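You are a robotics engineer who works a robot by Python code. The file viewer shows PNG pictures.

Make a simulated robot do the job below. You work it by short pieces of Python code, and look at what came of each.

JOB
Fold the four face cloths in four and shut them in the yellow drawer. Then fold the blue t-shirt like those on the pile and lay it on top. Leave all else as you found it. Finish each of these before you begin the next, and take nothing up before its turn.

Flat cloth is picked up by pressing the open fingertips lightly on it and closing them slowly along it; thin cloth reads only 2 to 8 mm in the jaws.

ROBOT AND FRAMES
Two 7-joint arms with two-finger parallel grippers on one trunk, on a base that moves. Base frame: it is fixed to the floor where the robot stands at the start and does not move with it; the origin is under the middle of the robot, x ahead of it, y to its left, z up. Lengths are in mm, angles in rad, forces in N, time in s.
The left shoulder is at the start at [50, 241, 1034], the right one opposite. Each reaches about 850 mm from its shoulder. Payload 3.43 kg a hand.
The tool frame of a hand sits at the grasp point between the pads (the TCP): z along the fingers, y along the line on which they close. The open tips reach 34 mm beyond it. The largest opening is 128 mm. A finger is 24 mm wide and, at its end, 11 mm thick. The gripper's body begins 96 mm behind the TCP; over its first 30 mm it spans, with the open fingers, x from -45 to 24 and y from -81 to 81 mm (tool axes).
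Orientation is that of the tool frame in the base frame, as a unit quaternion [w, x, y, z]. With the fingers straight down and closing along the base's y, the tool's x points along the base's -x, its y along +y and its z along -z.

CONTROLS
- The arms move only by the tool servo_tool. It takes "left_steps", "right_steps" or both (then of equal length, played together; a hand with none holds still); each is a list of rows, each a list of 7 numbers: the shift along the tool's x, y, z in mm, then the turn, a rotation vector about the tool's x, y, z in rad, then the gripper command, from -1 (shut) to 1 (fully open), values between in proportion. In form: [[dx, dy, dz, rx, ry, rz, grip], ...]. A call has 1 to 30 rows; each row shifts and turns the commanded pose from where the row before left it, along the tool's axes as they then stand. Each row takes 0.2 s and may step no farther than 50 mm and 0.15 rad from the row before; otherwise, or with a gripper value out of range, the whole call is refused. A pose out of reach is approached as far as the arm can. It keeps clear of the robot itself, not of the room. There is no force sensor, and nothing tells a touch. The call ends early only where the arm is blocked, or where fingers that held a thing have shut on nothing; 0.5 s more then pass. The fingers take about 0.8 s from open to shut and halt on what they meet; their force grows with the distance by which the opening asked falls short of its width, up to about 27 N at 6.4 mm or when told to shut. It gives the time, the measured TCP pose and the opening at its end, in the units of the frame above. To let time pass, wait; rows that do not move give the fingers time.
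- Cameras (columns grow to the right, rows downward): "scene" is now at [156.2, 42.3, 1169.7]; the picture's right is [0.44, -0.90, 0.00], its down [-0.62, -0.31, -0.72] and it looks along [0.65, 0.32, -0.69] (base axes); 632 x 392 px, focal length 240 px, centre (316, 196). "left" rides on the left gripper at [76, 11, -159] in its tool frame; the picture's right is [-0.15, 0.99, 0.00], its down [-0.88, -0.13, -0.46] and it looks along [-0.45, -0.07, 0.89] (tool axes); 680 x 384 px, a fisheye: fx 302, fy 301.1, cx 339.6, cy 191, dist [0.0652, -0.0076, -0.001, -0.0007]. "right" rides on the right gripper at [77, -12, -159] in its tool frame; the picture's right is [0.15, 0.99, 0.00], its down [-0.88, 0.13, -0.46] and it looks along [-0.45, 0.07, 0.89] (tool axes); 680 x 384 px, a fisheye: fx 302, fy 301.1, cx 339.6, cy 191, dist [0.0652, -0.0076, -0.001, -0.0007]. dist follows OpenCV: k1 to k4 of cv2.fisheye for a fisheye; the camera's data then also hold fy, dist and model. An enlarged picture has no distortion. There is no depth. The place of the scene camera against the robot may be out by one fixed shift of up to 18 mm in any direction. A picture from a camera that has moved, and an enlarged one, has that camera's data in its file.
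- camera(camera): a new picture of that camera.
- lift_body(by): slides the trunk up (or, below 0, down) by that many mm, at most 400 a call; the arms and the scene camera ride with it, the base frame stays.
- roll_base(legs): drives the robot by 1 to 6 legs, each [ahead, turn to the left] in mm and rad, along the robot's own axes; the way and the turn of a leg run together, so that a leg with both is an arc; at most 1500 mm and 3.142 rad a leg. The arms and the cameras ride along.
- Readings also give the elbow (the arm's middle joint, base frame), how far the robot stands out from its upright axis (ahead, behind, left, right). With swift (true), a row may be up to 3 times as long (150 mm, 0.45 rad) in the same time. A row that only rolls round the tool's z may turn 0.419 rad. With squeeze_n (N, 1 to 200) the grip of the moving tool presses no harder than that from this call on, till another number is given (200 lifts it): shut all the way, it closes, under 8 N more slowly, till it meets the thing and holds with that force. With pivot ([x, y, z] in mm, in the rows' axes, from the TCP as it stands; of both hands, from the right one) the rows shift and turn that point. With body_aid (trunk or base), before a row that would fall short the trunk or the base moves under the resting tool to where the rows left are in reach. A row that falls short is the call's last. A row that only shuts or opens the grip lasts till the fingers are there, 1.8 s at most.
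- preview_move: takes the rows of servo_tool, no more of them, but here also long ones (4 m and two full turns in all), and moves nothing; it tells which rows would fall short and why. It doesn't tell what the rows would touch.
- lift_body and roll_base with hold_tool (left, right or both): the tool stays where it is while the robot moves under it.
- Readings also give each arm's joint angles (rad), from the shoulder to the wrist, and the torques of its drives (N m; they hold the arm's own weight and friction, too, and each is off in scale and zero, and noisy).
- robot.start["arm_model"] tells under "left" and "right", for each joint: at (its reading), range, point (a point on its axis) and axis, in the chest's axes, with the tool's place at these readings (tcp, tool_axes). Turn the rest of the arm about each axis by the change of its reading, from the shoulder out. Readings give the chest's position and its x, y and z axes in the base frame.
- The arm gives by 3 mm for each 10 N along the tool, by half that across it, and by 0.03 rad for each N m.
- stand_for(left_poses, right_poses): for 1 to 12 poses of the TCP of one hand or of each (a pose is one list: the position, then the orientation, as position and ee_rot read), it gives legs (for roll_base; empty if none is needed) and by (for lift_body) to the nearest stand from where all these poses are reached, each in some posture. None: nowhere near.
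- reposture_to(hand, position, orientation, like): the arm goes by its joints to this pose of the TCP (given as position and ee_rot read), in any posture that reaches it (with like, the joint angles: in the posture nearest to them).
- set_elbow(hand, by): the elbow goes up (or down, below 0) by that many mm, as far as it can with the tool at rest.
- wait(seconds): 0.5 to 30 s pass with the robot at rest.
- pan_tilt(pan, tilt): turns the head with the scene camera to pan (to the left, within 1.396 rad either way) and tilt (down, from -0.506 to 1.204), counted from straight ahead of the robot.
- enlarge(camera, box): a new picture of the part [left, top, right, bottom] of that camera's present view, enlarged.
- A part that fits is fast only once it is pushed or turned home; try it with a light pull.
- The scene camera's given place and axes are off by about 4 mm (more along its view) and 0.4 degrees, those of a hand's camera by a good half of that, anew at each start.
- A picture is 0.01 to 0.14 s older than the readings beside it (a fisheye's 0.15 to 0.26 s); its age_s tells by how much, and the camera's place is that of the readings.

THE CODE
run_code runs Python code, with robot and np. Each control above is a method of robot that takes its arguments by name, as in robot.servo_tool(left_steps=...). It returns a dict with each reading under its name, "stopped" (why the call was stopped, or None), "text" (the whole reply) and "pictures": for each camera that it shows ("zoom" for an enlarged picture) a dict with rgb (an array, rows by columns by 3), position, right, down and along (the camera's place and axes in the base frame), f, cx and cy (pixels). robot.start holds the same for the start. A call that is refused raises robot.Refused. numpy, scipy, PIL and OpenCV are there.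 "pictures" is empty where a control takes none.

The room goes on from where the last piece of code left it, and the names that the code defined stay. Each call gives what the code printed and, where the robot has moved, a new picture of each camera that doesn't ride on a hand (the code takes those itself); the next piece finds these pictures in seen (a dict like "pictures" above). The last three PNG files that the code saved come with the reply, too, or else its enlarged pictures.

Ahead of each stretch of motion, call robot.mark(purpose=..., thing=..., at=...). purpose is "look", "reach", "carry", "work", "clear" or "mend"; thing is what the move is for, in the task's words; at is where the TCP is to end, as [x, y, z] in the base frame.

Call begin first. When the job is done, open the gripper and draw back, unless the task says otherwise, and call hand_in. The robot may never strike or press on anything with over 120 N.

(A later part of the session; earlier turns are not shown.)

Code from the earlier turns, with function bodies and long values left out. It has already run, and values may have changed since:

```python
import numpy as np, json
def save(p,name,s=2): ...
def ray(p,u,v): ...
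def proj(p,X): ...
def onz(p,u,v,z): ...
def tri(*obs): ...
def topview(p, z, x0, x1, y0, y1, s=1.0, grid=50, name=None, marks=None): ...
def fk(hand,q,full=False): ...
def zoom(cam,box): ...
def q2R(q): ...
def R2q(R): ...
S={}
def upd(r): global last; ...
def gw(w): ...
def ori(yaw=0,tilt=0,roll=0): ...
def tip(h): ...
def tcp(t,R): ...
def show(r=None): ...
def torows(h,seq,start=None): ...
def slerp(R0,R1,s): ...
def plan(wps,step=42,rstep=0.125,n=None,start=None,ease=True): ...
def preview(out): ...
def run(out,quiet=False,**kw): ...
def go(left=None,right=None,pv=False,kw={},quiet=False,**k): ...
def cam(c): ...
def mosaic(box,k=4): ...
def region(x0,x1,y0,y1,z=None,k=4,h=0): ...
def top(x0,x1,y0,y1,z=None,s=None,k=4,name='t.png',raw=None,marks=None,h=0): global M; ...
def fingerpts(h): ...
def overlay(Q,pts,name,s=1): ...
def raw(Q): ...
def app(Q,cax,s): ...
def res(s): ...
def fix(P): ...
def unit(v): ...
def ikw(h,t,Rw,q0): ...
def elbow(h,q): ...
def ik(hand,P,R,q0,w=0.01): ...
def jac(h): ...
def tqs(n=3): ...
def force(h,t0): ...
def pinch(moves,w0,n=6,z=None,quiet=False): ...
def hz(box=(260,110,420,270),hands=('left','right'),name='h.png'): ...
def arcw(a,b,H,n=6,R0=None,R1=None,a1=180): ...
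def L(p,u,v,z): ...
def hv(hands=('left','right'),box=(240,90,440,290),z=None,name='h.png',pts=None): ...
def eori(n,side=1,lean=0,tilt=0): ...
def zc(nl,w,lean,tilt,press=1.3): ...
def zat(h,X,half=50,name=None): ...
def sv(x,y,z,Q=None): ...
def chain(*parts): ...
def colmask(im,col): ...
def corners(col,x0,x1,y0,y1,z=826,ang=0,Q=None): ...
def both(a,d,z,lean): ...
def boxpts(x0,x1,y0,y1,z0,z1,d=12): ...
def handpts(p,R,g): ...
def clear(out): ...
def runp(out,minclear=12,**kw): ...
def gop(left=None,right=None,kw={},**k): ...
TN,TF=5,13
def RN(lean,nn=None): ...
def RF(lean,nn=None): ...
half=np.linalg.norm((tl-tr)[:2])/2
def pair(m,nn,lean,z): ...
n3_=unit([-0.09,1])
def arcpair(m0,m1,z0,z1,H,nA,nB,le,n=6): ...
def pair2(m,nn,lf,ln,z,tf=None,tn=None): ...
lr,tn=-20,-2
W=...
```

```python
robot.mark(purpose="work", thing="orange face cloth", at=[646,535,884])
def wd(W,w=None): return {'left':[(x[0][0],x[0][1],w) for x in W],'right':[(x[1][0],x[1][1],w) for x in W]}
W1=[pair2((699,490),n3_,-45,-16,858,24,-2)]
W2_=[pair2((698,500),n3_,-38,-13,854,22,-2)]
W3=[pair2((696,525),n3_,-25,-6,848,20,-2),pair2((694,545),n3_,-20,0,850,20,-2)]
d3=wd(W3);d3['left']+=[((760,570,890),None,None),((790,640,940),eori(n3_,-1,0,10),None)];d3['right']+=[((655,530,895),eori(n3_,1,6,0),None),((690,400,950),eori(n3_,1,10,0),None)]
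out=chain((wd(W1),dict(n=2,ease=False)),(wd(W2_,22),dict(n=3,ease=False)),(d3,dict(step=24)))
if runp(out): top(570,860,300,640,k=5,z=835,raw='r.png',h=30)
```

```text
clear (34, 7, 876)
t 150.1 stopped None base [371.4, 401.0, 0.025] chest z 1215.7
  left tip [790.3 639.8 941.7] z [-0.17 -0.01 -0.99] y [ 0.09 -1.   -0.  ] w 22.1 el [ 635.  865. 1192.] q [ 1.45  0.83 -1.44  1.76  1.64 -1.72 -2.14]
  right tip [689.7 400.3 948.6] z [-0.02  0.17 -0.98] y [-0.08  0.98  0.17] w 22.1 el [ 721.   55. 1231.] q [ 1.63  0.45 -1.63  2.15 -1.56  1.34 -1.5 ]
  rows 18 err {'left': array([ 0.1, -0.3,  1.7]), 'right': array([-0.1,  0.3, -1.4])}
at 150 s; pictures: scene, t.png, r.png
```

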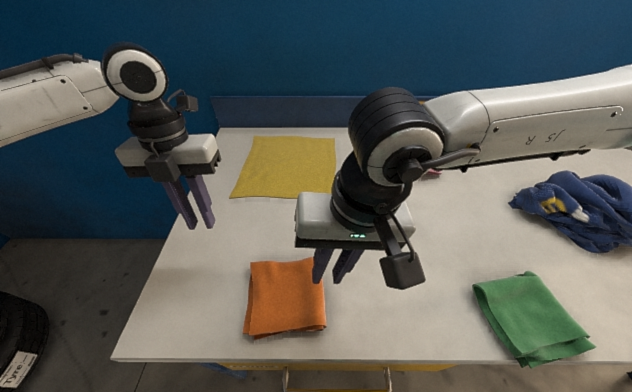

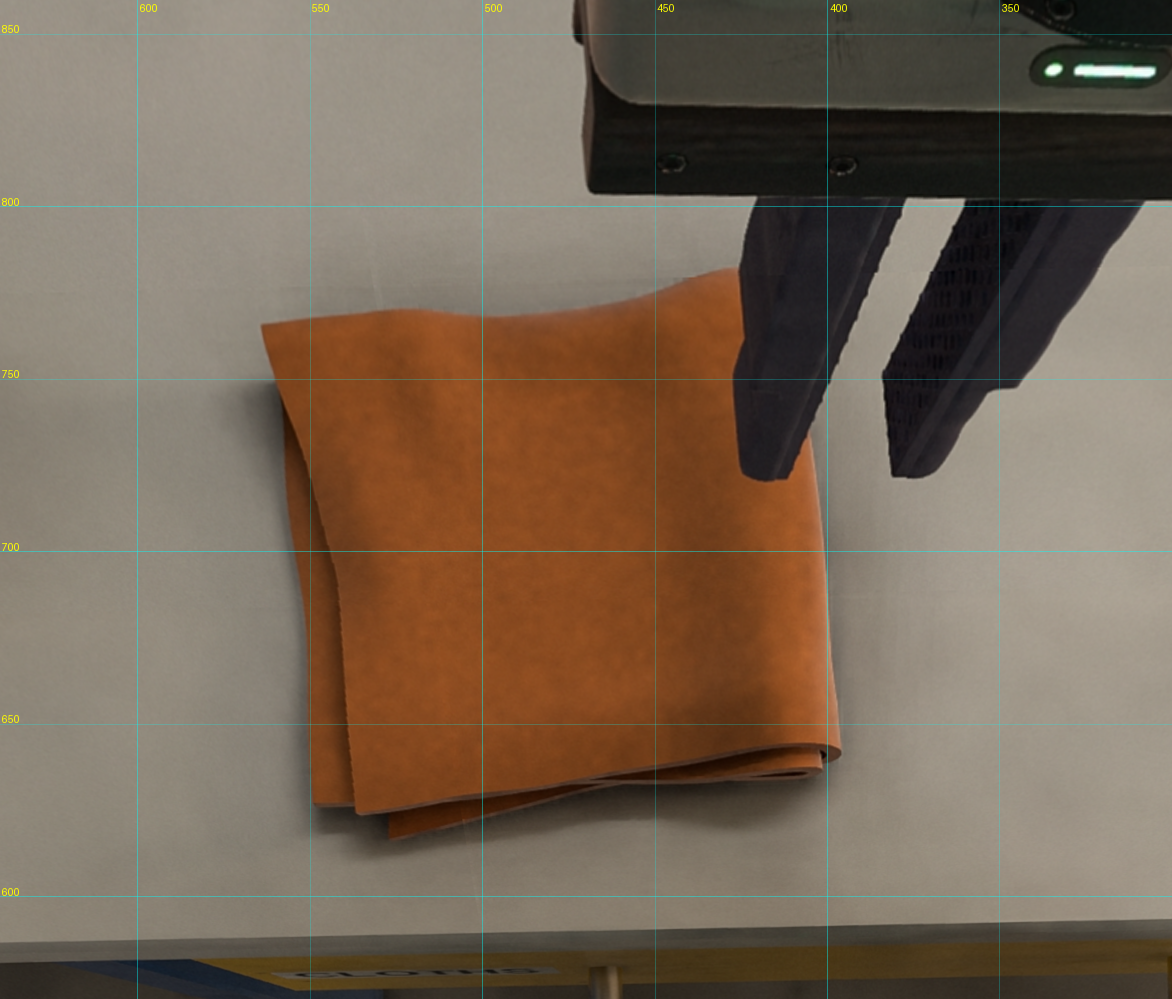

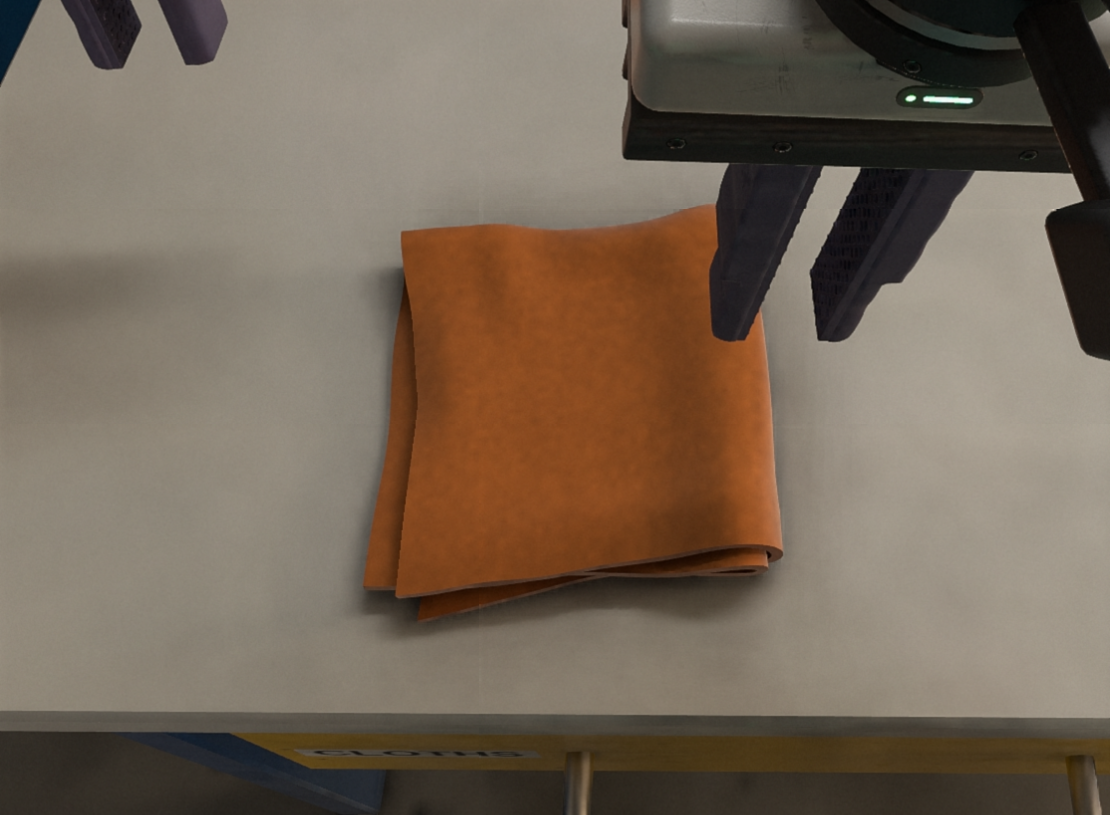

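```python
Rs=eori(n3_,-1,0,8)
a=np.array([700.,480]);b=a+[-72,205]
robot.mark(purpose="carry", thing="orange face cloth", at=[*b,868])
out=chain(({'left':[((720,520,890),Rs,70),((*a,855),None,None),((*a,833.5),None,None)],'right':[((740,330,950),None,None),((760,280,950),None,None),((770,260,950),None,None)]},dict(step=32)),
 ({'left':[((*a,833.5),None,None)],'right':[(None,None,None)]},dict(n=1)),
 ({'left':[((*(a+[-15,120]),833.5),None,None),((*b,833.5),eori(unit([-0.02,1]),-1,0,12),None)],'right':[(None,None,None)]*2},dict(step=30)))
if runp(out): top(520,860,440,790,k=4,z=832)
```

```text
clear (49, 5, 956)
t 154.3 stopped None base [371.4, 401.0, 0.025] chest z 1214.8
  left tip [629.1 682.8 834.6] z [-0.2  -0.01 -0.98] y [ 0.02 -1.    0.01] w 69.9 el [ 526.  932. 1170.] q [ 1.21  1.22 -1.63  2.27  1.4  -1.44 -2.09]
  right tip [770.1 259.7 949.9] z [-0.02  0.17 -0.99] y [-0.08  0.98  0.17] w 22.1 el [ 648.  -58. 1226.] q [ 1.63  0.88 -1.64  2.06 -1.46  1.38 -2.04]
  rows 19 err {'left': array([ 1. , -1.9,  1.1]), 'right': array([ 0.1, -0.2, -0.1])}
at 154 s; pictures: scene, t.png
```

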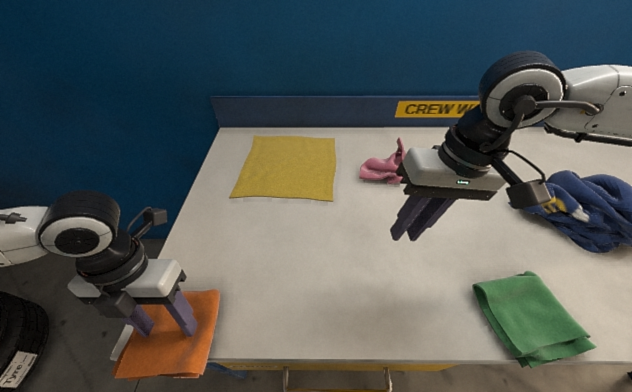

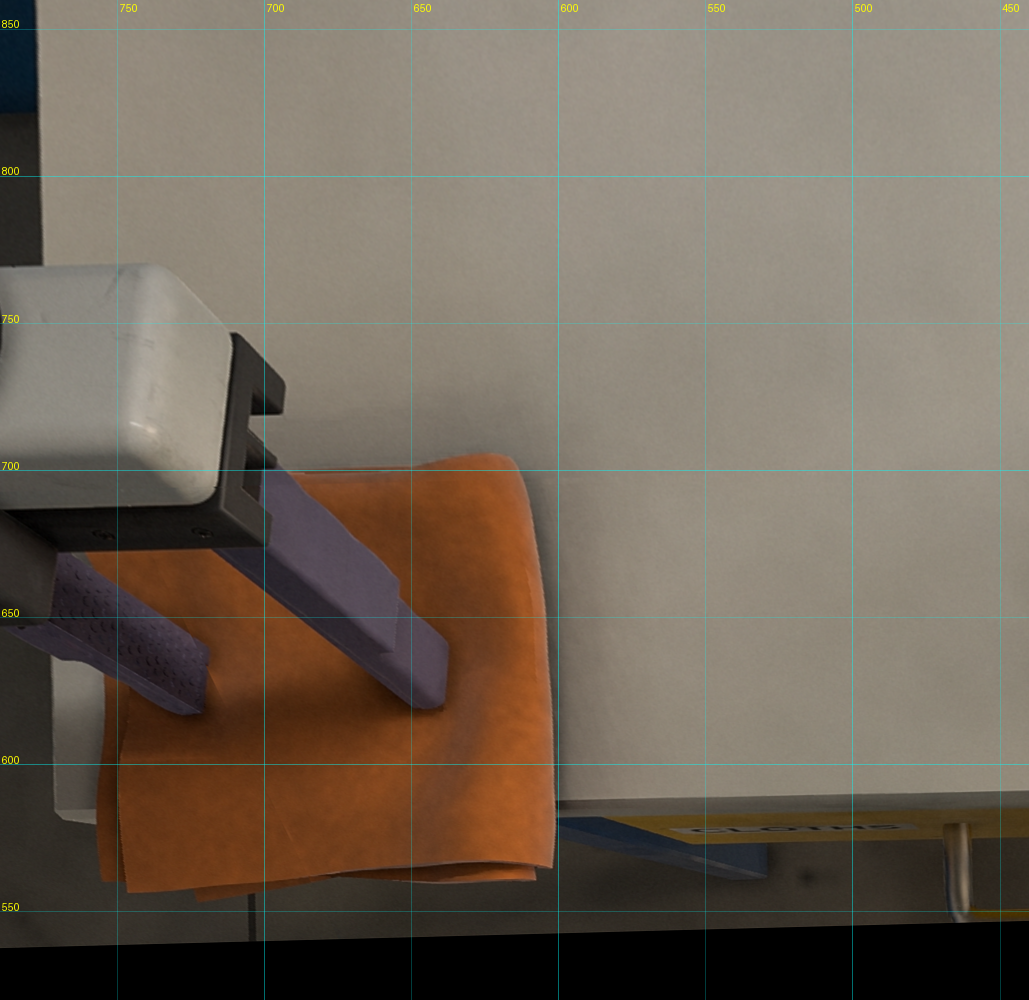

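```python
gop(left=[((619,683,833.8),eori(unit([-0.02,1]),-1,0,14),None)],n=2,kw=dict(quiet=True))
top(930,1300,340,700,k=6,z=826);C=corners('yellow',930,1300,340,700);print(C)
ex=np.array([1.,0]);ey=np.array([0,1.]);ex3=np.r_[ex,0];ey3=np.r_[ey,0]
RL=eori(ex,1,3,8);RR=eori(ex,1,3,-10)
cL=C['NL']+[2+12,-23];cR=C['NR']+[1+12,23]
robot.mark(purpose="reach", thing="yellow face cloth", at=[*cL,860])
if gop(left=[((625,683,870),None,None),((*(cL-[40,0]),895),RL,32),((*cL,843),None,None)],right=[((780,265,945),None,None),((*(cR-[30,10]),895),RR,32),((*cR,843),None,None)]):
    hv(z=825,box=(220,70,460,310))
```

```text
clear (297, 0, 954)
{'NL': array([958.75, 666.25]), 'NR': array([952.75, 376.75]), 'FR': array([1247.75,  365.75]), 'FL': array([1259.75,  656.25])}
clear (143, 17, 962)
t 159.6 stopped None base [371.5, 401.0, 0.025] chest z 1216.1
  left tip [970.7 642.4 839. ] z [ 0.04 -0.14 -0.99] y [ 1.   -0.01  0.05] w 33.0 el [ 683.  792. 1153.] q [ 1.34  0.53 -1.5   1.01  1.53 -1.32 -1.15]
  right tip [965.  400.8 843. ] z [ 0.05  0.18 -0.98] y [1.   0.   0.05] w 31.1 el [ 737.  152. 1168.] q [ 1.42  0.12 -1.69  0.9  -1.51  1.21 -0.79]
  rows 18 err {'left': array([-1.8, -0.8, -4. ]), 'right': array([-0.6,  1. , -0. ])}
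at 160 s; pictures: scene, t.png, h.png
```

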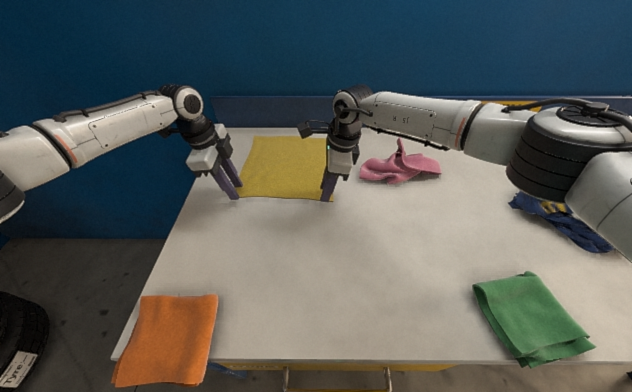

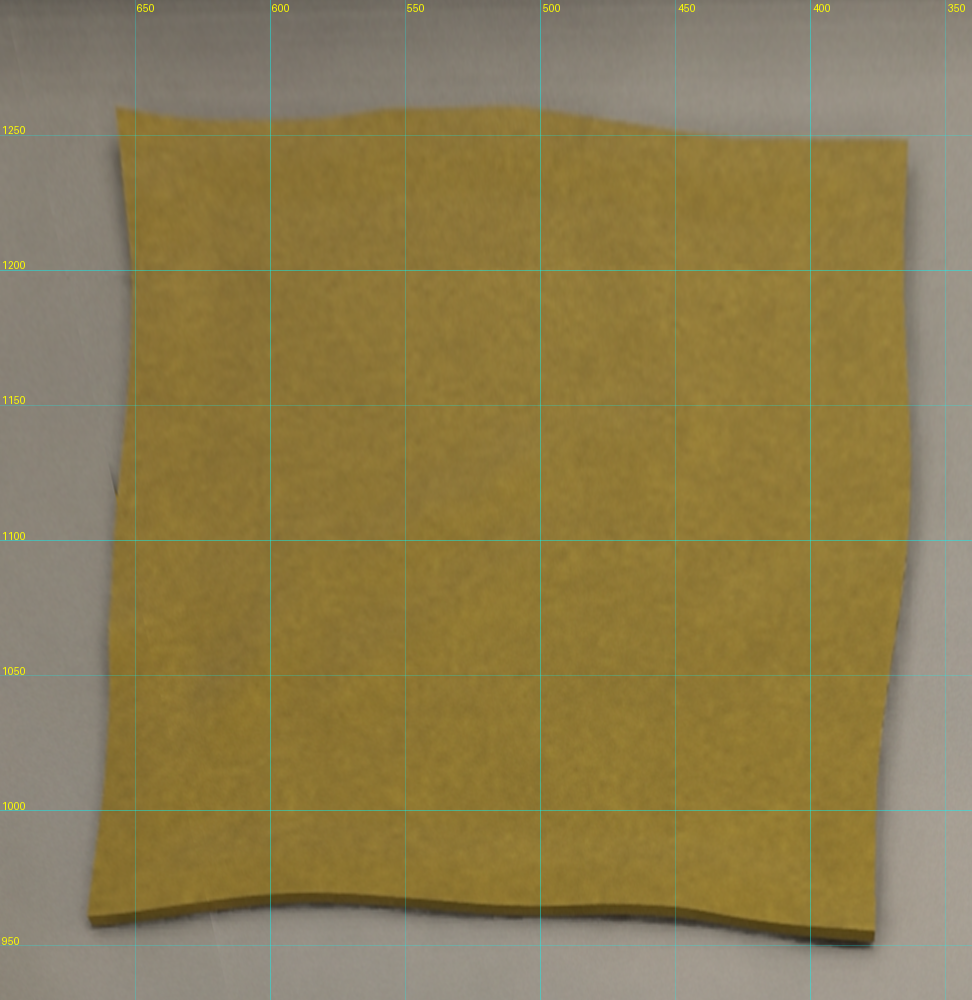

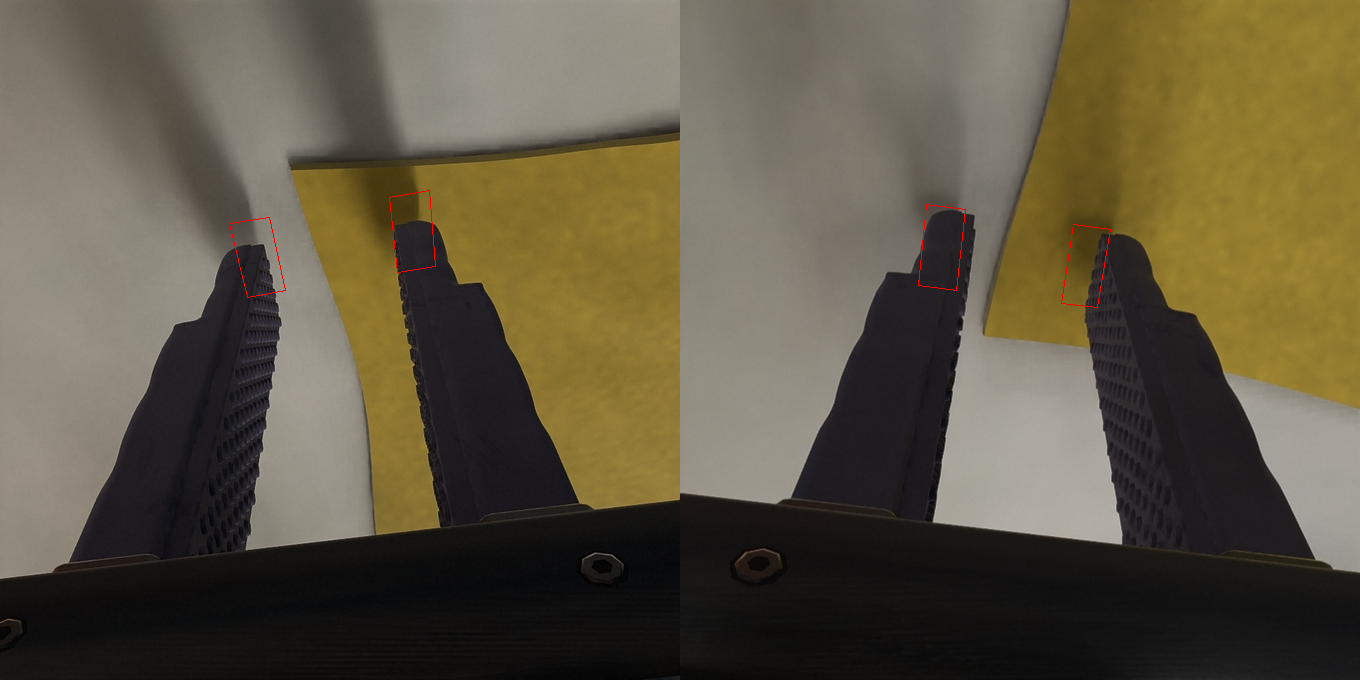

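```python
cL=tip('left')[:2]+[8,0];cR=tip('right')[:2]+[7.5,0]
gop(left=[((*cL,824.0),RL,32)],right=[((*cR,824.4),RR,32)],step=10)
pinch({'left':3*ex3,'right':3*ex3},32,n=5)
hv(box=(260,110,420,270),name='a.png')
if min(S['left']['w'],S['right']['w'])>1.5:
    robot.mark(purpose="carry", thing="yellow face cloth", at=[665,522,1000])
    tl,tr=tip('left'),tip('right');hw=(tl[1]-tr[1])/2;dx=(tl[0]-tr[0])/2;print(hw,dx)
    P=[(930,518,836),(810,480,836),(715,410,840),(675,402,900),(668,402,965)]
    gop(left=[((x+dx,y+hw,z),None,None) for x,y,z in P],right=[((x-dx,y-hw,z),None,None) for x,y,z in P],step=36)
    top(600,960,200,620,k=4,z=826)
```

```text
clear (141, 2, 943)
t 160.8 stopped None base [371.4, 401.0, 0.025] chest z 1216.1
  left tip [979.1 642.2 824.2] z [ 0.05 -0.14 -0.99] y [1.   0.   0.05] w 30.0 el [ 687.  781. 1146.] q [ 1.31  0.49 -1.5   0.93  1.52 -1.3  -1.18]
  right tip [972.6 401.  825.5] z [ 0.05  0.17 -0.98] y [ 1.   -0.01  0.05] w 31.1 el [ 735.  167. 1158.] q [ 1.39  0.08 -1.69  0.8  -1.52  1.2  -0.83]
  rows 3 err {'left': array([ 0.3, -0.3,  0.2]), 'right': array([0.2, 0.4, 1.2])}
t 168.9 stopped None base [371.4, 401.0, 0.025] chest z 1216.1
  left tip [981.3 641.8 825. ] z [ 0.05 -0.14 -0.99] y [1.   0.   0.05] w 6.4 el [ 689.  778. 1145.] q [ 1.31  0.48 -1.49  0.91  1.53 -1.3  -1.19]
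  right tip [975.4 400.8 825.9] z [ 0.05  0.17 -0.98] y [ 1.   -0.01  0.05] w 5.9 el [ 735.  169. 1158.] q [ 1.39  0.07 -1.69  0.78 -1.51  1.2  -0.84]
  rows 7 err {'left': array([-0.8, -0.2,  0.8]), 'right': array([-0.3, -0.3,  0.4])}
120.52764704917587 2.943421223306302
clear (140, 7, 951)
t 172.2 stopped None base [371.4, 401.0, 0.025] chest z 1215.7
  left tip [670.2 522.5 963.1] z [ 0.05 -0.14 -0.99] y [1.   0.   0.05] w 6.2 el [ 642.  858. 1196.] q [ 1.47  0.79 -1.41  2.42  1.54 -1.55  0.02]
  right tip [665.4 279.7 963.5] z [ 0.05  0.17 -0.98] y [ 1.   -0.01  0.05] w 5.9 el [ 637.  -66. 1253.] q [ 1.77  0.92 -1.71  2.49 -1.54  1.31  0.03]
  rows 14 err {'left': array([-0.8, -0.1, -1.9]), 'right': array([ 0.4, -1.8, -1.5])}
at 173 s; pictures: scene, a.png, t.png
```

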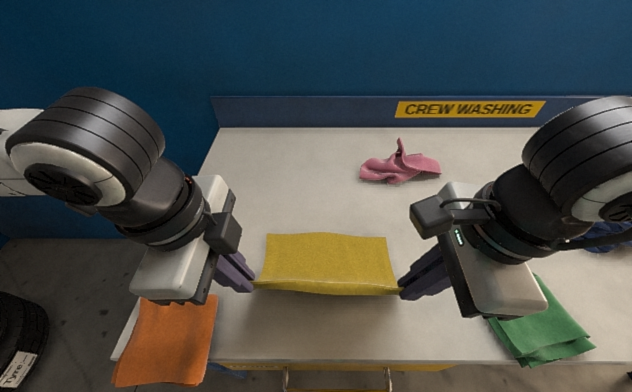

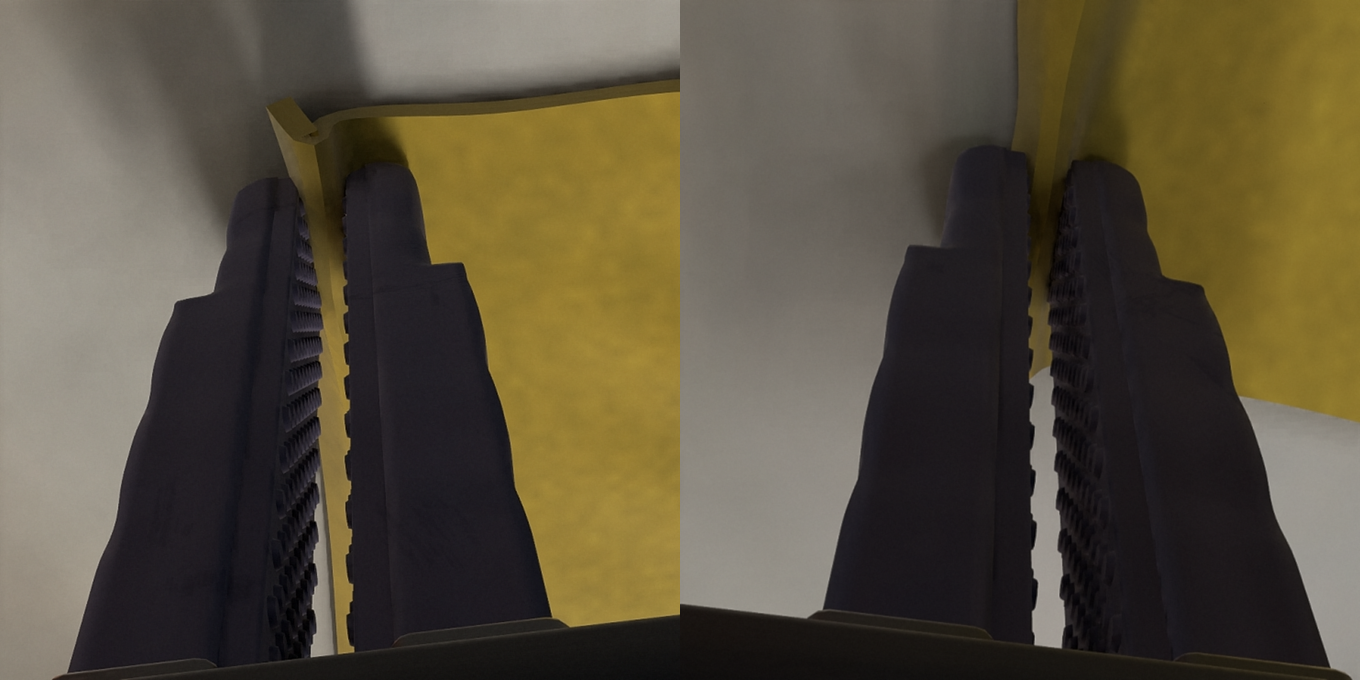

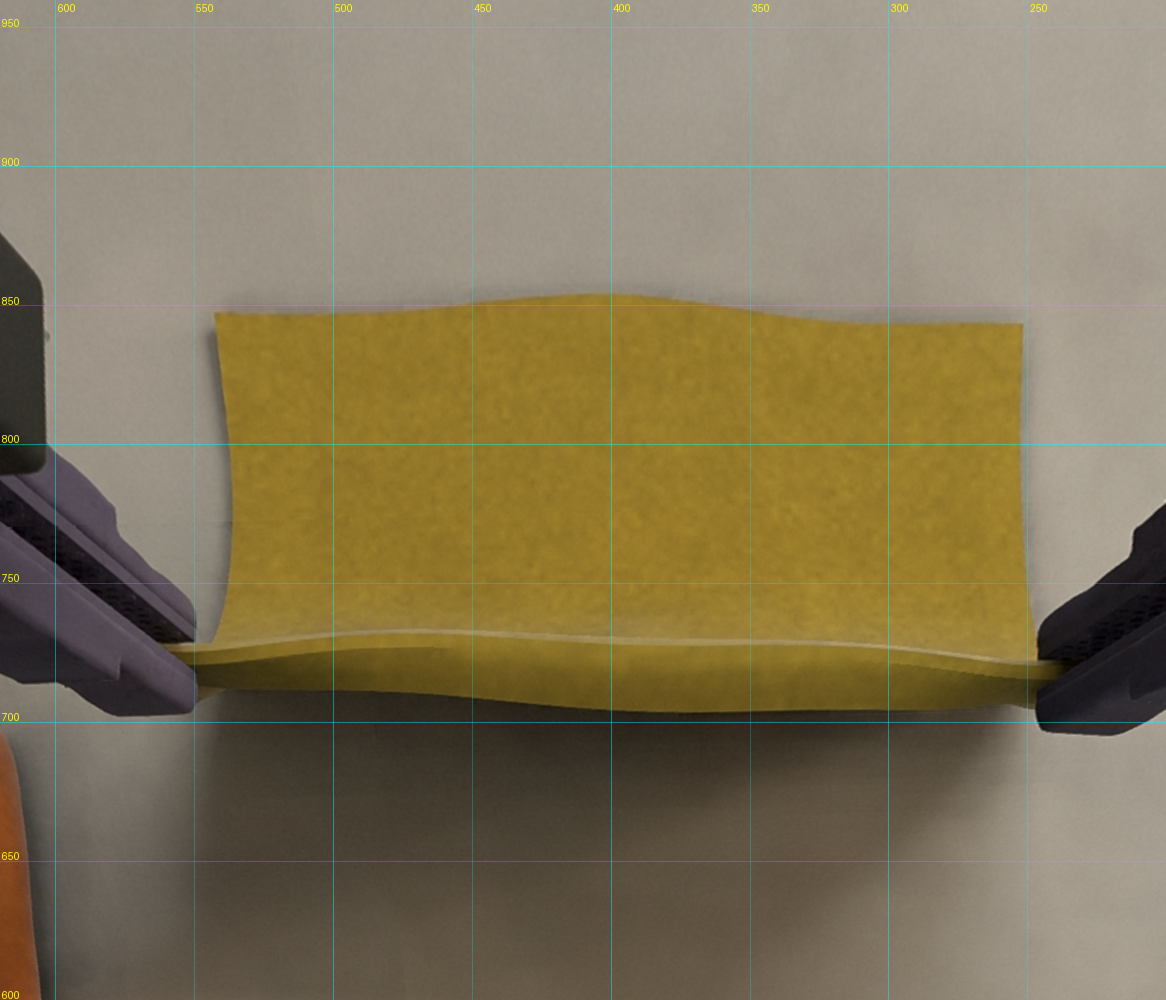

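```python
robot.mark(purpose="work", thing="yellow face cloth", at=[835,519,870])
P=[(705,401,940,-4),(765,399,910,-14),(805,398,868,-22),(821,398,840,-25)]
if gop(left=[((x+2,y+hw,z),eori(ex,1,l,8),None) for x,y,z,l in P],right=[((x-2,y-hw,z),eori(ex,1,l,-10),None) for x,y,z,l in P],step=28):
    hv(box=(200,40,480,320));top(640,900,200,620,k=4,z=828)
```

```text
clear (140, 2, 917)
t 175.1 stopped None base [371.4, 401.0, 0.025] chest z 1216.0
  left tip [823.6 518.5 839.6] z [-0.42 -0.13 -0.9 ] y [ 0.91 -0.   -0.42] w 4.2 el [ 702.  736. 1132.] q [ 1.28  0.34 -1.5   1.08  1.73 -1.66 -0.83]
  right tip [819.  278.3 840.1] z [-0.42  0.18 -0.89] y [ 0.91  0.   -0.42] w 5.9 el [ 712.   43. 1166.] q [ 1.41  0.48 -1.74  1.22 -1.19  1.48 -0.84]
  rows 9 err {'left': array([ 0.6, -0.3, -0.3]), 'right': array([0. , 0.7, 0.1])}
at 175 s; pictures: scene, h.png, t.png
```

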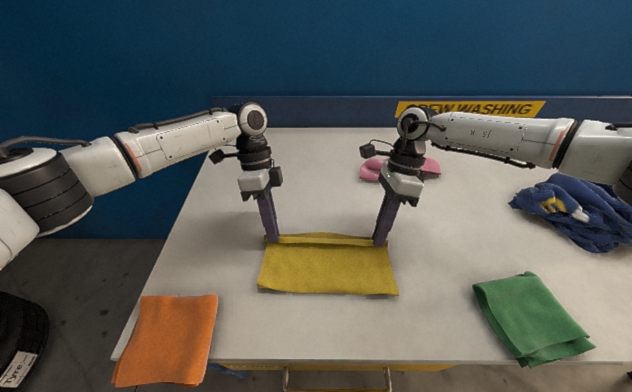

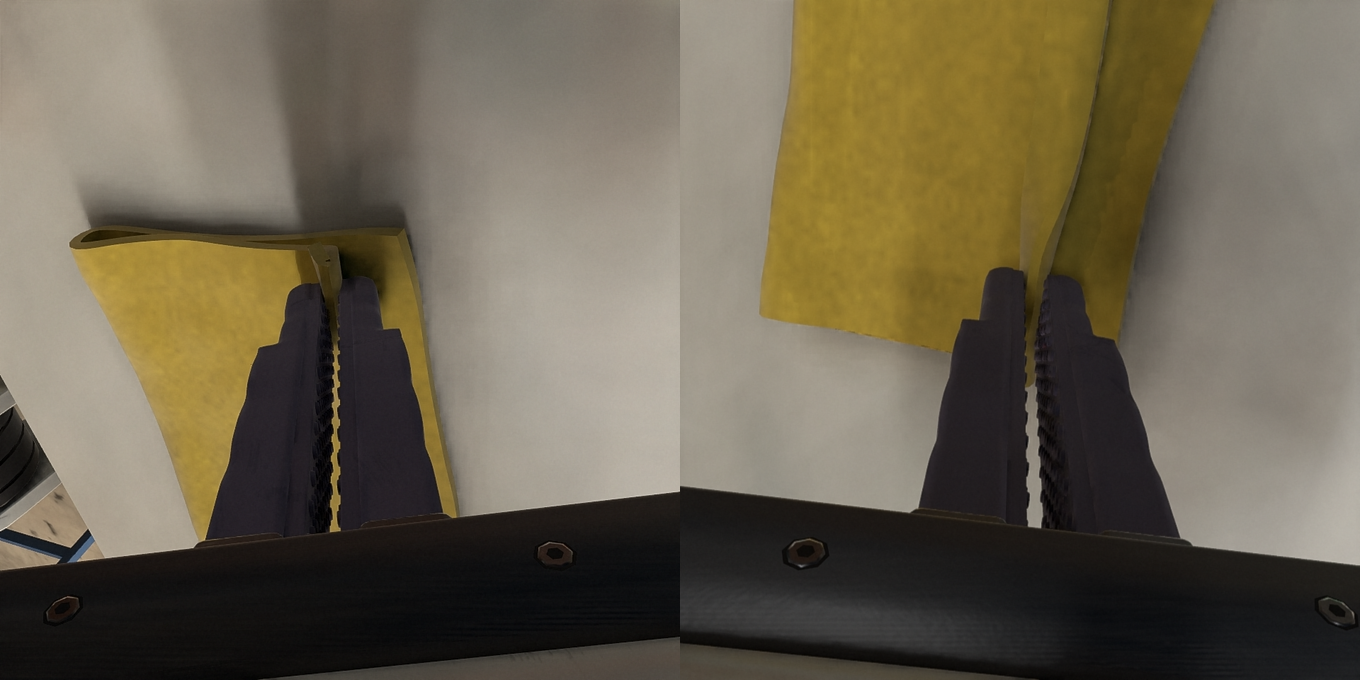

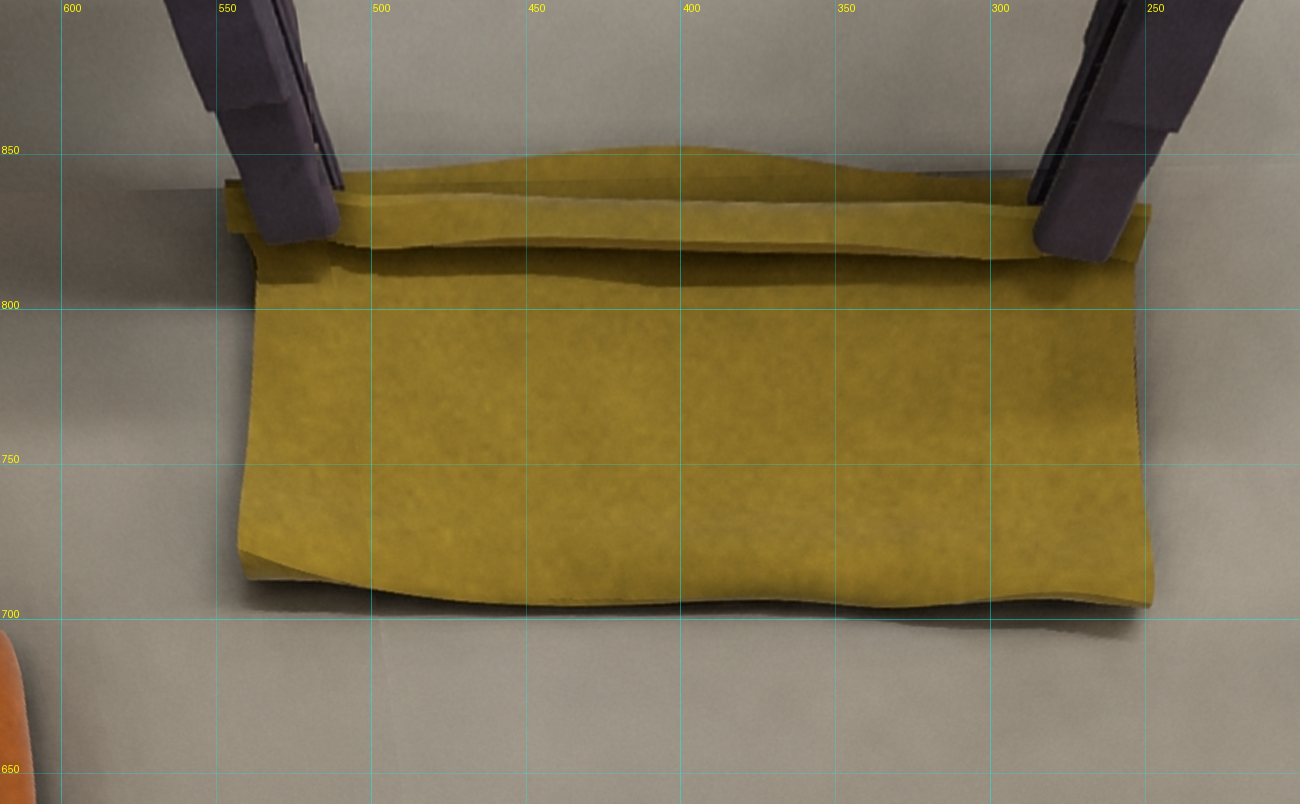

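```python
robot.mark(purpose="clear", thing="yellow face cloth", at=[800,600,950])
def two(x,y,z,l,w=None): return {'left':[((x+2,y+hw,z),eori(ex,1,l,8),w)],'right':[((x-2,y-hw,z),eori(ex,1,l,-10),w)]}
def cat(*ds): return {h:sum([d[h] for d in ds],[]) for h in ds[0]}
out=chain((two(829,398,838,-22,16),dict(n=3,ease=False)),
  (cat(two(852,398,835,-15),two(860,398,860,-10),{'left':[((790,630,925),eori(ex,1,0,5),None)],'right':[((860,250,925),eori(ex,1,0,-5),None)]}),dict(step=28)))
if runp(out): top(640,900,200,620,k=5,z=828);C=corners('yellow',640,900,200,620,z=828);print(C)
```

```text
clear (139, 0, 918)
t 177.9 stopped None base [371.4, 401.0, 0.025] chest z 1217.9
  left tip [789.5 630.4 925.5] z [ 0.   -0.09 -1.  ] y [1.   0.01 0.  ] w 16.2 el [ 603.  892. 1191.] q [ 1.42  0.96 -1.46  1.96  1.54 -1.51 -0.59]
  right tip [859.8 250.3 925.1] z [ 0.    0.08 -1.  ] y [ 1. -0.  0.] w 15.9 el [ 685.  -13. 1237.] q [ 1.66  0.69 -1.77  1.69 -1.48  1.35 -0.56]
  rows 12 err {'left': array([-0.6,  0.6,  0.4]), 'right': array([-0.3,  0.5,  0.1])}
{'NL': array([716.75, 540.25]), 'NR': array([707.25, 247.75]), 'FR': array([854.25, 253.75]), 'FL': array([866.25, 539.25])}
at 178 s; pictures: scene, t.png
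```

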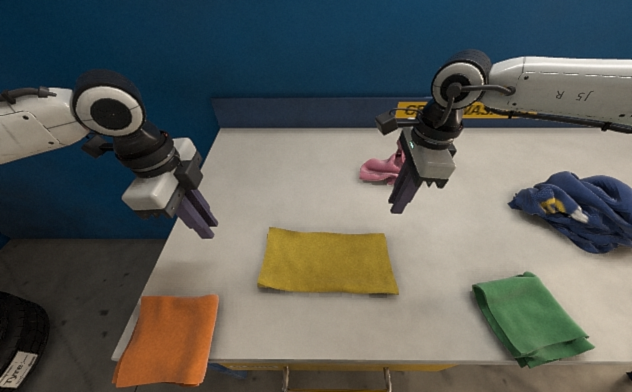

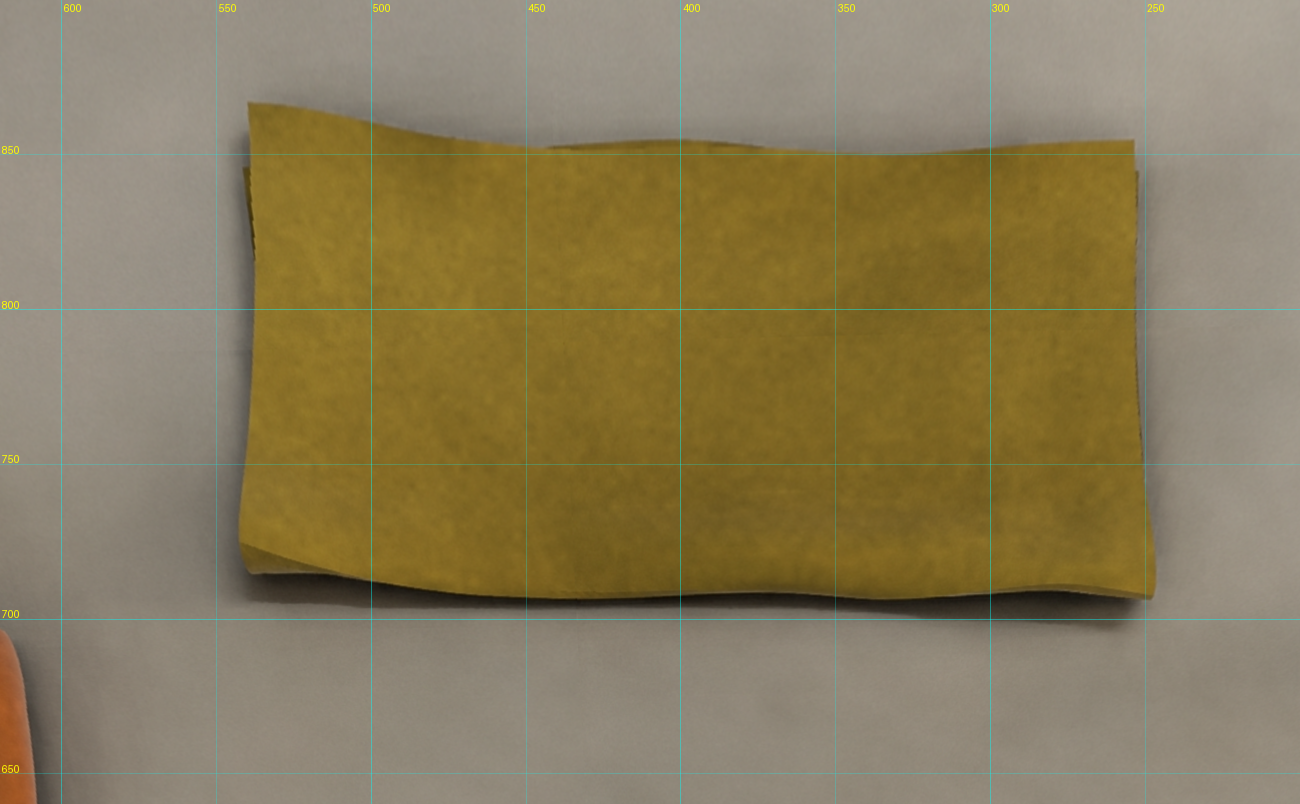

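```python
half=46.5
def pr(m,nn,ln,lf,z,tn=12,tf=8,w=None):
    """fold toward -y: left hand near, right hand far"""
    nn=unit(nn);e=np.array([-nn[1],nn[0]]);m=np.array(m[:2],float)
    return {'left':[(np.r_[m-half*e,z+0.8],eori(nn,-1,ln,tn),w)],'right':[(np.r_[m+half*e,z],eori(nn,1,lf,tf),w)]}
ny=np.array([0,-1.]);m0=np.array([782.,538.5-6-21])
d=pr(m0,ny,0,0,875,w=42)
d0={'left':[((735,590,905),slerp(S['left']['R'],d['left'][0][1],.75),42)],'right':[((860,420,905),slerp(S['right']['R'],d['right'][0][1],.75),42)]}
print(d['left'][0][1][:,2],d['right'][0][1][:,2])
ARC=[(-85,55,.1),(-25,85,.35),(20,80,.6),(55,58,.85),(78,34,1)]
yc=252+138
rest=cat(*[pr((780,yc-u),ny,-18*s,-35*s,826+h_) for u,h_,s in ARC],pr((780,yc-100),ny,-14,-30,852),pr((780,yc-145),ny,0,-15,850))
print(preview(plan(cat(d0,d,pr(m0,ny,0,0,828),rest))))
robot.mark(purpose="reach", thing="yellow face cloth", at=[735,511,862])
if runp(plan(cat(d0,d,pr(m0,ny,0,0,848)))): hv(z=828,box=(220,70,460,310))
```

```text
[ 0.20791169  0.         -0.9781476 ] [-1.39173101e-01 -1.70437893e-17 -9.90268069e-01]
left hand would fall short: row 24 (row 24: the arm would meet the robot's body; short by 23.0 mm and 0.0 rad; another posture of the arm reaches the last pose; with body_aid the robot looks for a place from which the rows are in reach)
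clear (33, 13, 971)
t 181.5 stopped None base [371.5, 401.0, 0.025] chest z 1215.4
  left tip [735.1 511.8 847.6] z [ 0.21  0.01 -0.98] y [0.01 1.   0.01] w 40.2 el [ 663.  810. 1122.] q [ 1.22  0.6  -1.6   2.2   0.99 -1.57  1.57]
  right tip [828.2 511.  848. ] z [-0.14  0.   -0.99] y [ 0. -1. -0.] w 42.8 el [ 725.  255. 1188.] q [ 1.5  -0.21 -1.85  0.9  -1.33  1.38  1.1 ]
  rows 16 err {'left': array([-0.3,  0.1, -1.2]), 'right': array([-0.2, -0.6,  0. ])}
at 181 s; pictures: scene, h.png
```

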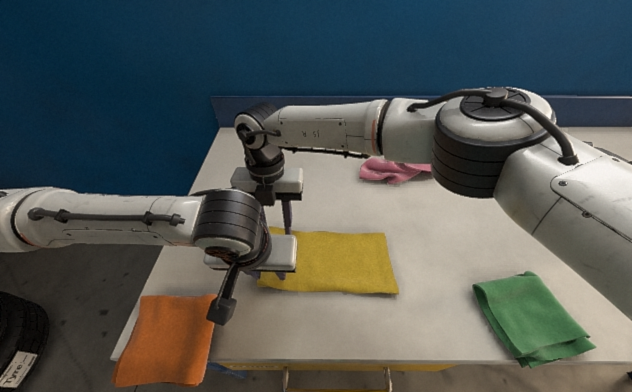

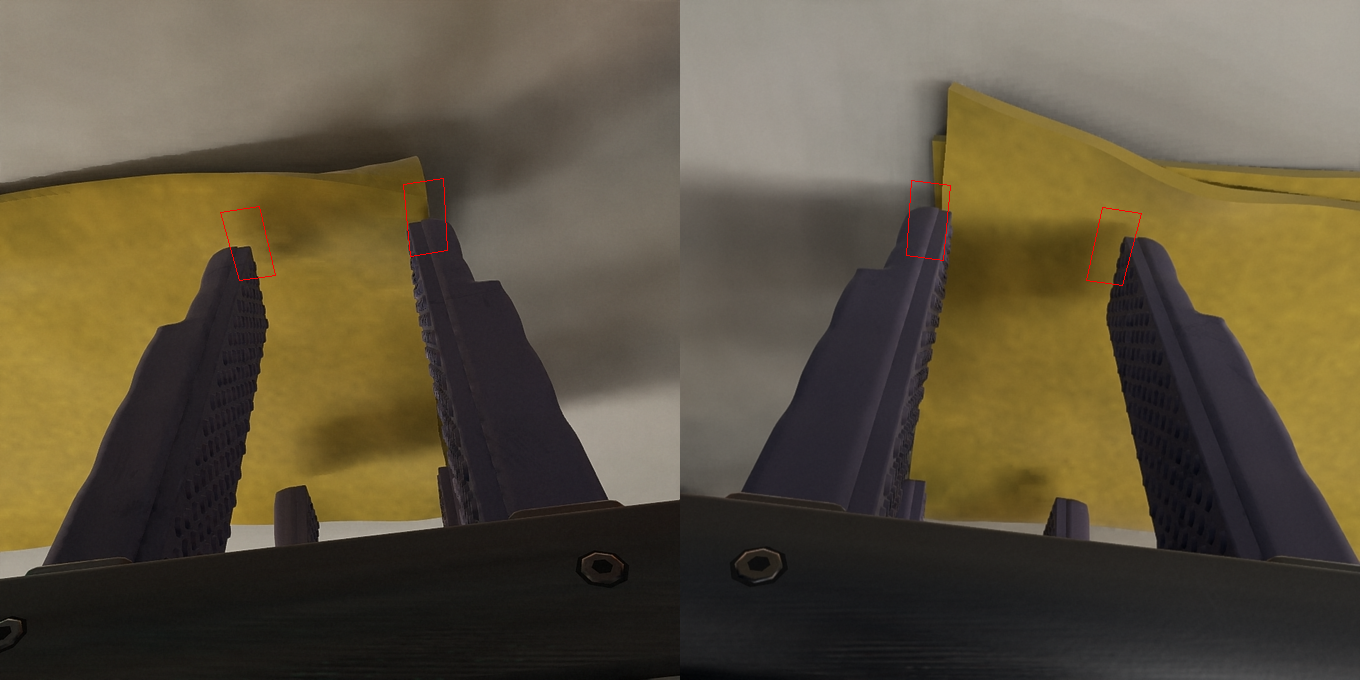

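```python
m0=np.array([782.,509.])
runp(plan(pr(m0,ny,0,0,827.3,w=42),step=10))
robot.mark(purpose="work", thing="yellow face cloth", at=[735,300,885])
pinch({'left':np.array([0,-11.,0]),'right':np.array([0,-11.,0])},42,n=6)
runp(plan(pr((782,490),ny,-1,-2,855),step=18))
hv(box=(240,90,440,290));top(640,900,200,620,k=4,z=828);print(corners('yellow',640,900,200,420,z=828))
```

```text
clear (35, 0, 950)
t 183.0 stopped None base [371.4, 401.0, 0.025] chest z 1215.4
  left tip [735.7 509.3 829.8] z [ 0.21  0.   -0.98] y [-0.  1. -0.] w 40.2 el [ 660.  809. 1112.] q [ 1.18  0.6  -1.62  2.17  0.94 -1.54  1.58]
  right tip [828.6 509.9 828.5] z [-0.14 -0.01 -0.99] y [-0.   -1.    0.01] w 51.5 el [ 723.  260. 1177.] q [ 1.46 -0.23 -1.87  0.87 -1.35  1.36  1.1 ]
  rows 3 err {'left': array([0.2, 0.3, 1.7]), 'right': array([-0. ,  1.1,  1.2])}
t 190.0 stopped None base [371.4, 401.0, 0.025] chest z 1214.7
  left tip [736.5 497.9 830. ] z [ 0.21  0.   -0.98] y [-0.01  1.   -0.  ] w 8.5 el [ 668.  798. 1113.] q [ 1.2   0.55 -1.63  2.15  0.95 -1.54  1.6 ]
  right tip [828.5 498.5 828.5] z [-0.13  0.   -0.99] y [-0. -1.  0.] w 9.8 el [ 728.  244. 1179.] q [ 1.47 -0.18 -1.87  0.94 -1.35  1.34  1.12]
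  rows 8 err {'left': array([ 0.8, -0.4,  0.2]), 'right': array([-0.2, -0.6,  0. ])}
clear (34, 0, 964)
t 190.9 stopped None base [371.4, 401.0, 0.025] chest z 1214.6
  left tip [735.2 490.4 854.6] z [ 0.21  0.01 -0.98] y [0.   1.   0.01] w 8.5 el [ 677.  788. 1122.] q [ 1.23  0.52 -1.59  2.17  1.01 -1.61  1.62]
  right tip [828.3 489.6 853.8] z [-0.14  0.03 -0.99] y [-0.   -1.   -0.03] w 9.5 el [ 734.  223. 1194.] q [ 1.52 -0.1  -1.84  1.04 -1.33  1.35  1.13]
  rows 2 err {'left': array([-0.3,  0.6, -1.3]), 'right': array([-0.1, -0.1, -1.2])}
{'NL': array([707.25, 419.75]), 'NR': array([709.25, 252.75]), 'FR': array([856.25, 260.25]), 'FL': array([854.75, 419.75])}
at 191 s; pictures: scene, h.png, t.png
```

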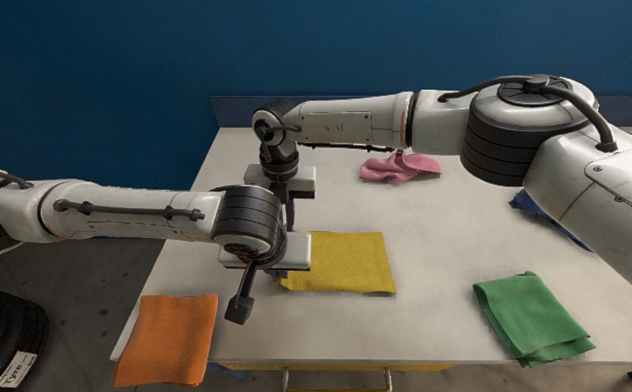

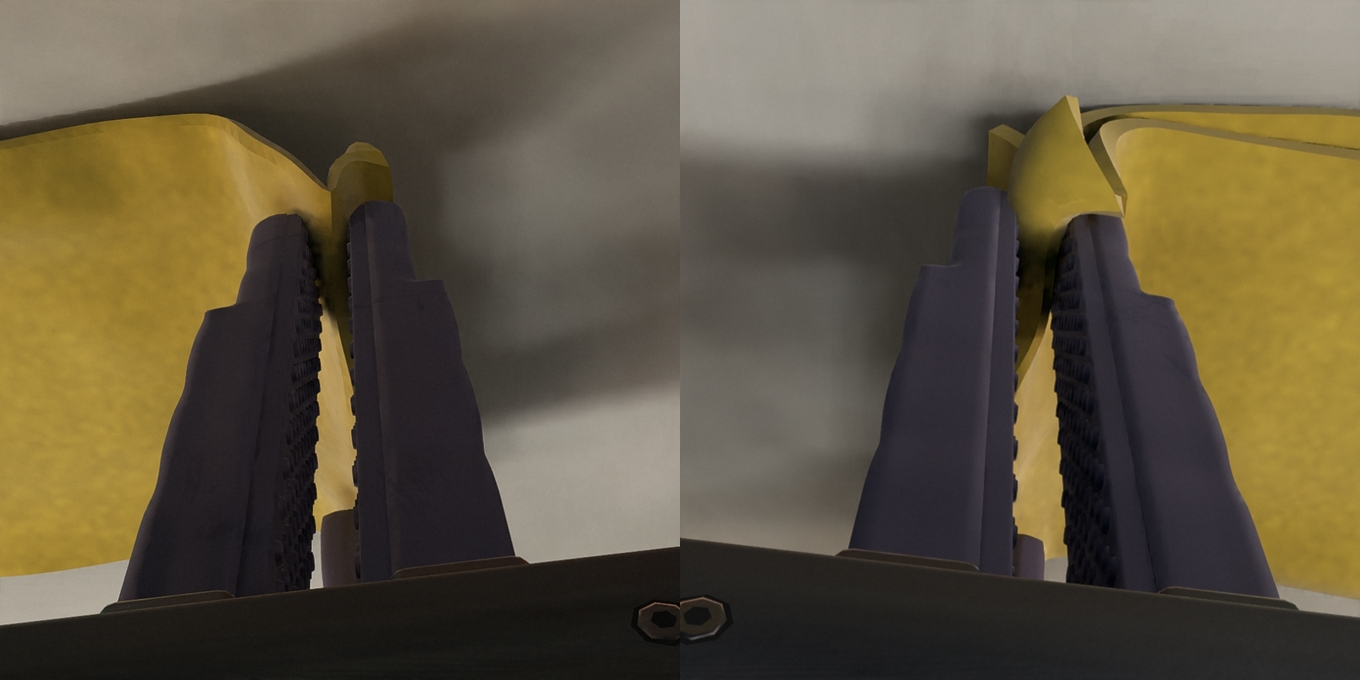

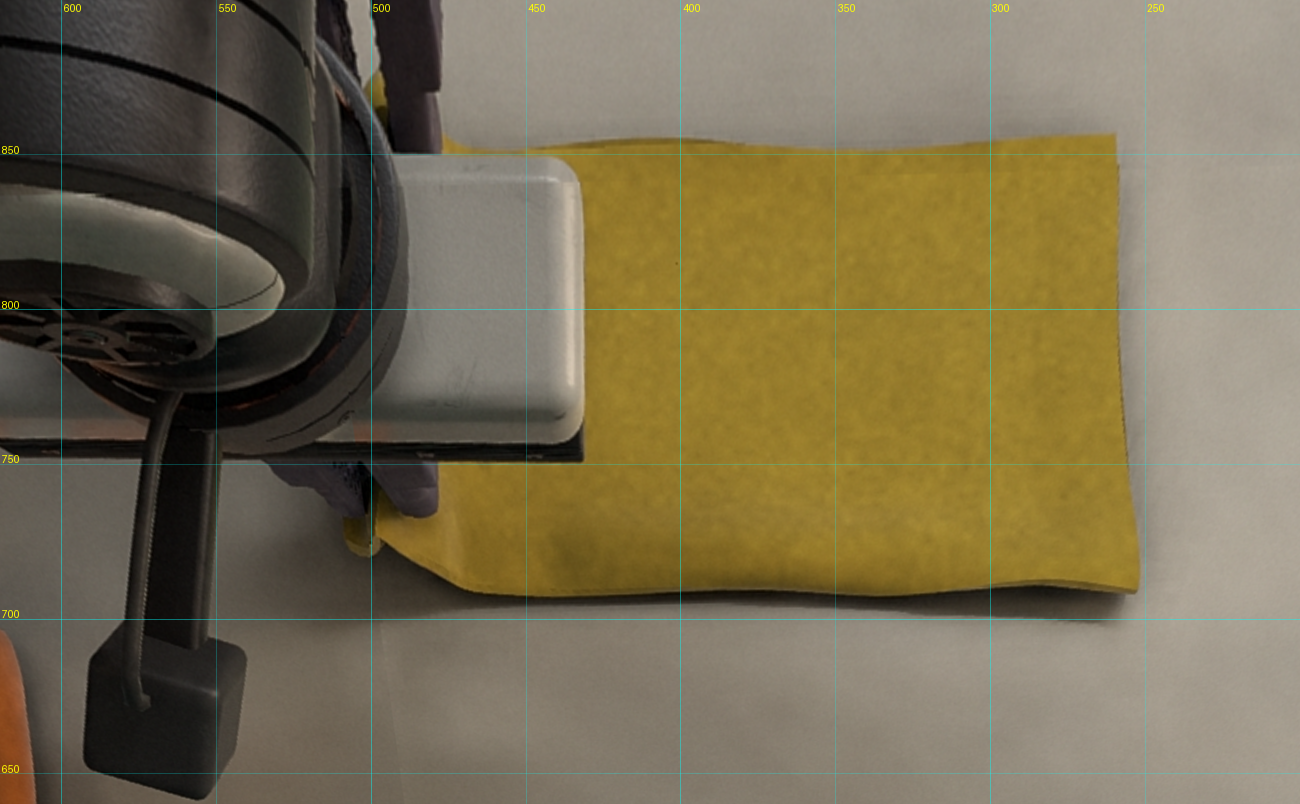

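```python
yc=257+138
ARC=[(-65,65,.2),(-25,86,.4),(20,81,.65),(55,60,.9),(78,36,1)]
for lm in(-22,-18,-14):
    out=plan(cat(*[pr((781,yc-u),ny,lm*s,-40*s,826+h_,12-10*s,8+12*s) for u,h_,s in ARC]),step=25)
    if runp(out): hv(box=(180,20,500,340));top(640,900,200,620,k=4,z=832);break
```

```text
NOT RUN: left hand would fall short: row 9, 10 (row 9: the arm would meet the robot's body; short by 13.0 mm and 0.017 rad; no clear posture reaches the last pose from here; it does with the tool turned by [-0.524, 0.0, -0.017] rad about the base axes; with body_aid the robot looks for a place from which the rows are in reach) clear (36, 0, 896)
NOT RUN: left hand would fall short: row 10 (row 10: the arm would meet the robot's body; short by 11.0 mm and 0.017 rad; no clear posture reaches the last pose from here; it does with the tool turned by [-0.192, -0.175, -0.07] rad about the base axes; with body_aid the robot looks for a place from which the rows are in reach) clear (36, 1, 896)
clear (36, 1, 896)
t 193.3 stopped None base [371.4, 401.0, 0.025] chest z 1214.5
  left tip [735.4 316.2 863.6] z [ 0.04  0.24 -0.97] y [-0.    0.97  0.24] w 8.1 el [ 707.  549. 1157.] q [ 1.38 -0.28 -1.68  1.31  1.37 -1.72  1.57]
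  right tip [826.9 316.1 860.3] z [-0.35  0.6  -0.72] y [-0.   -0.77 -0.64] w 9.2 el [ 678.   -6. 1133.] q [ 1.24  0.66 -1.55  1.26 -0.96  1.3   0.3 ]
  rows 10 err {'left': array([ 0.8, -0.9,  0.7]), 'right': array([-0.4, -0.9, -1.8])}
at 193 s; pictures: scene, h.png, t.png
```

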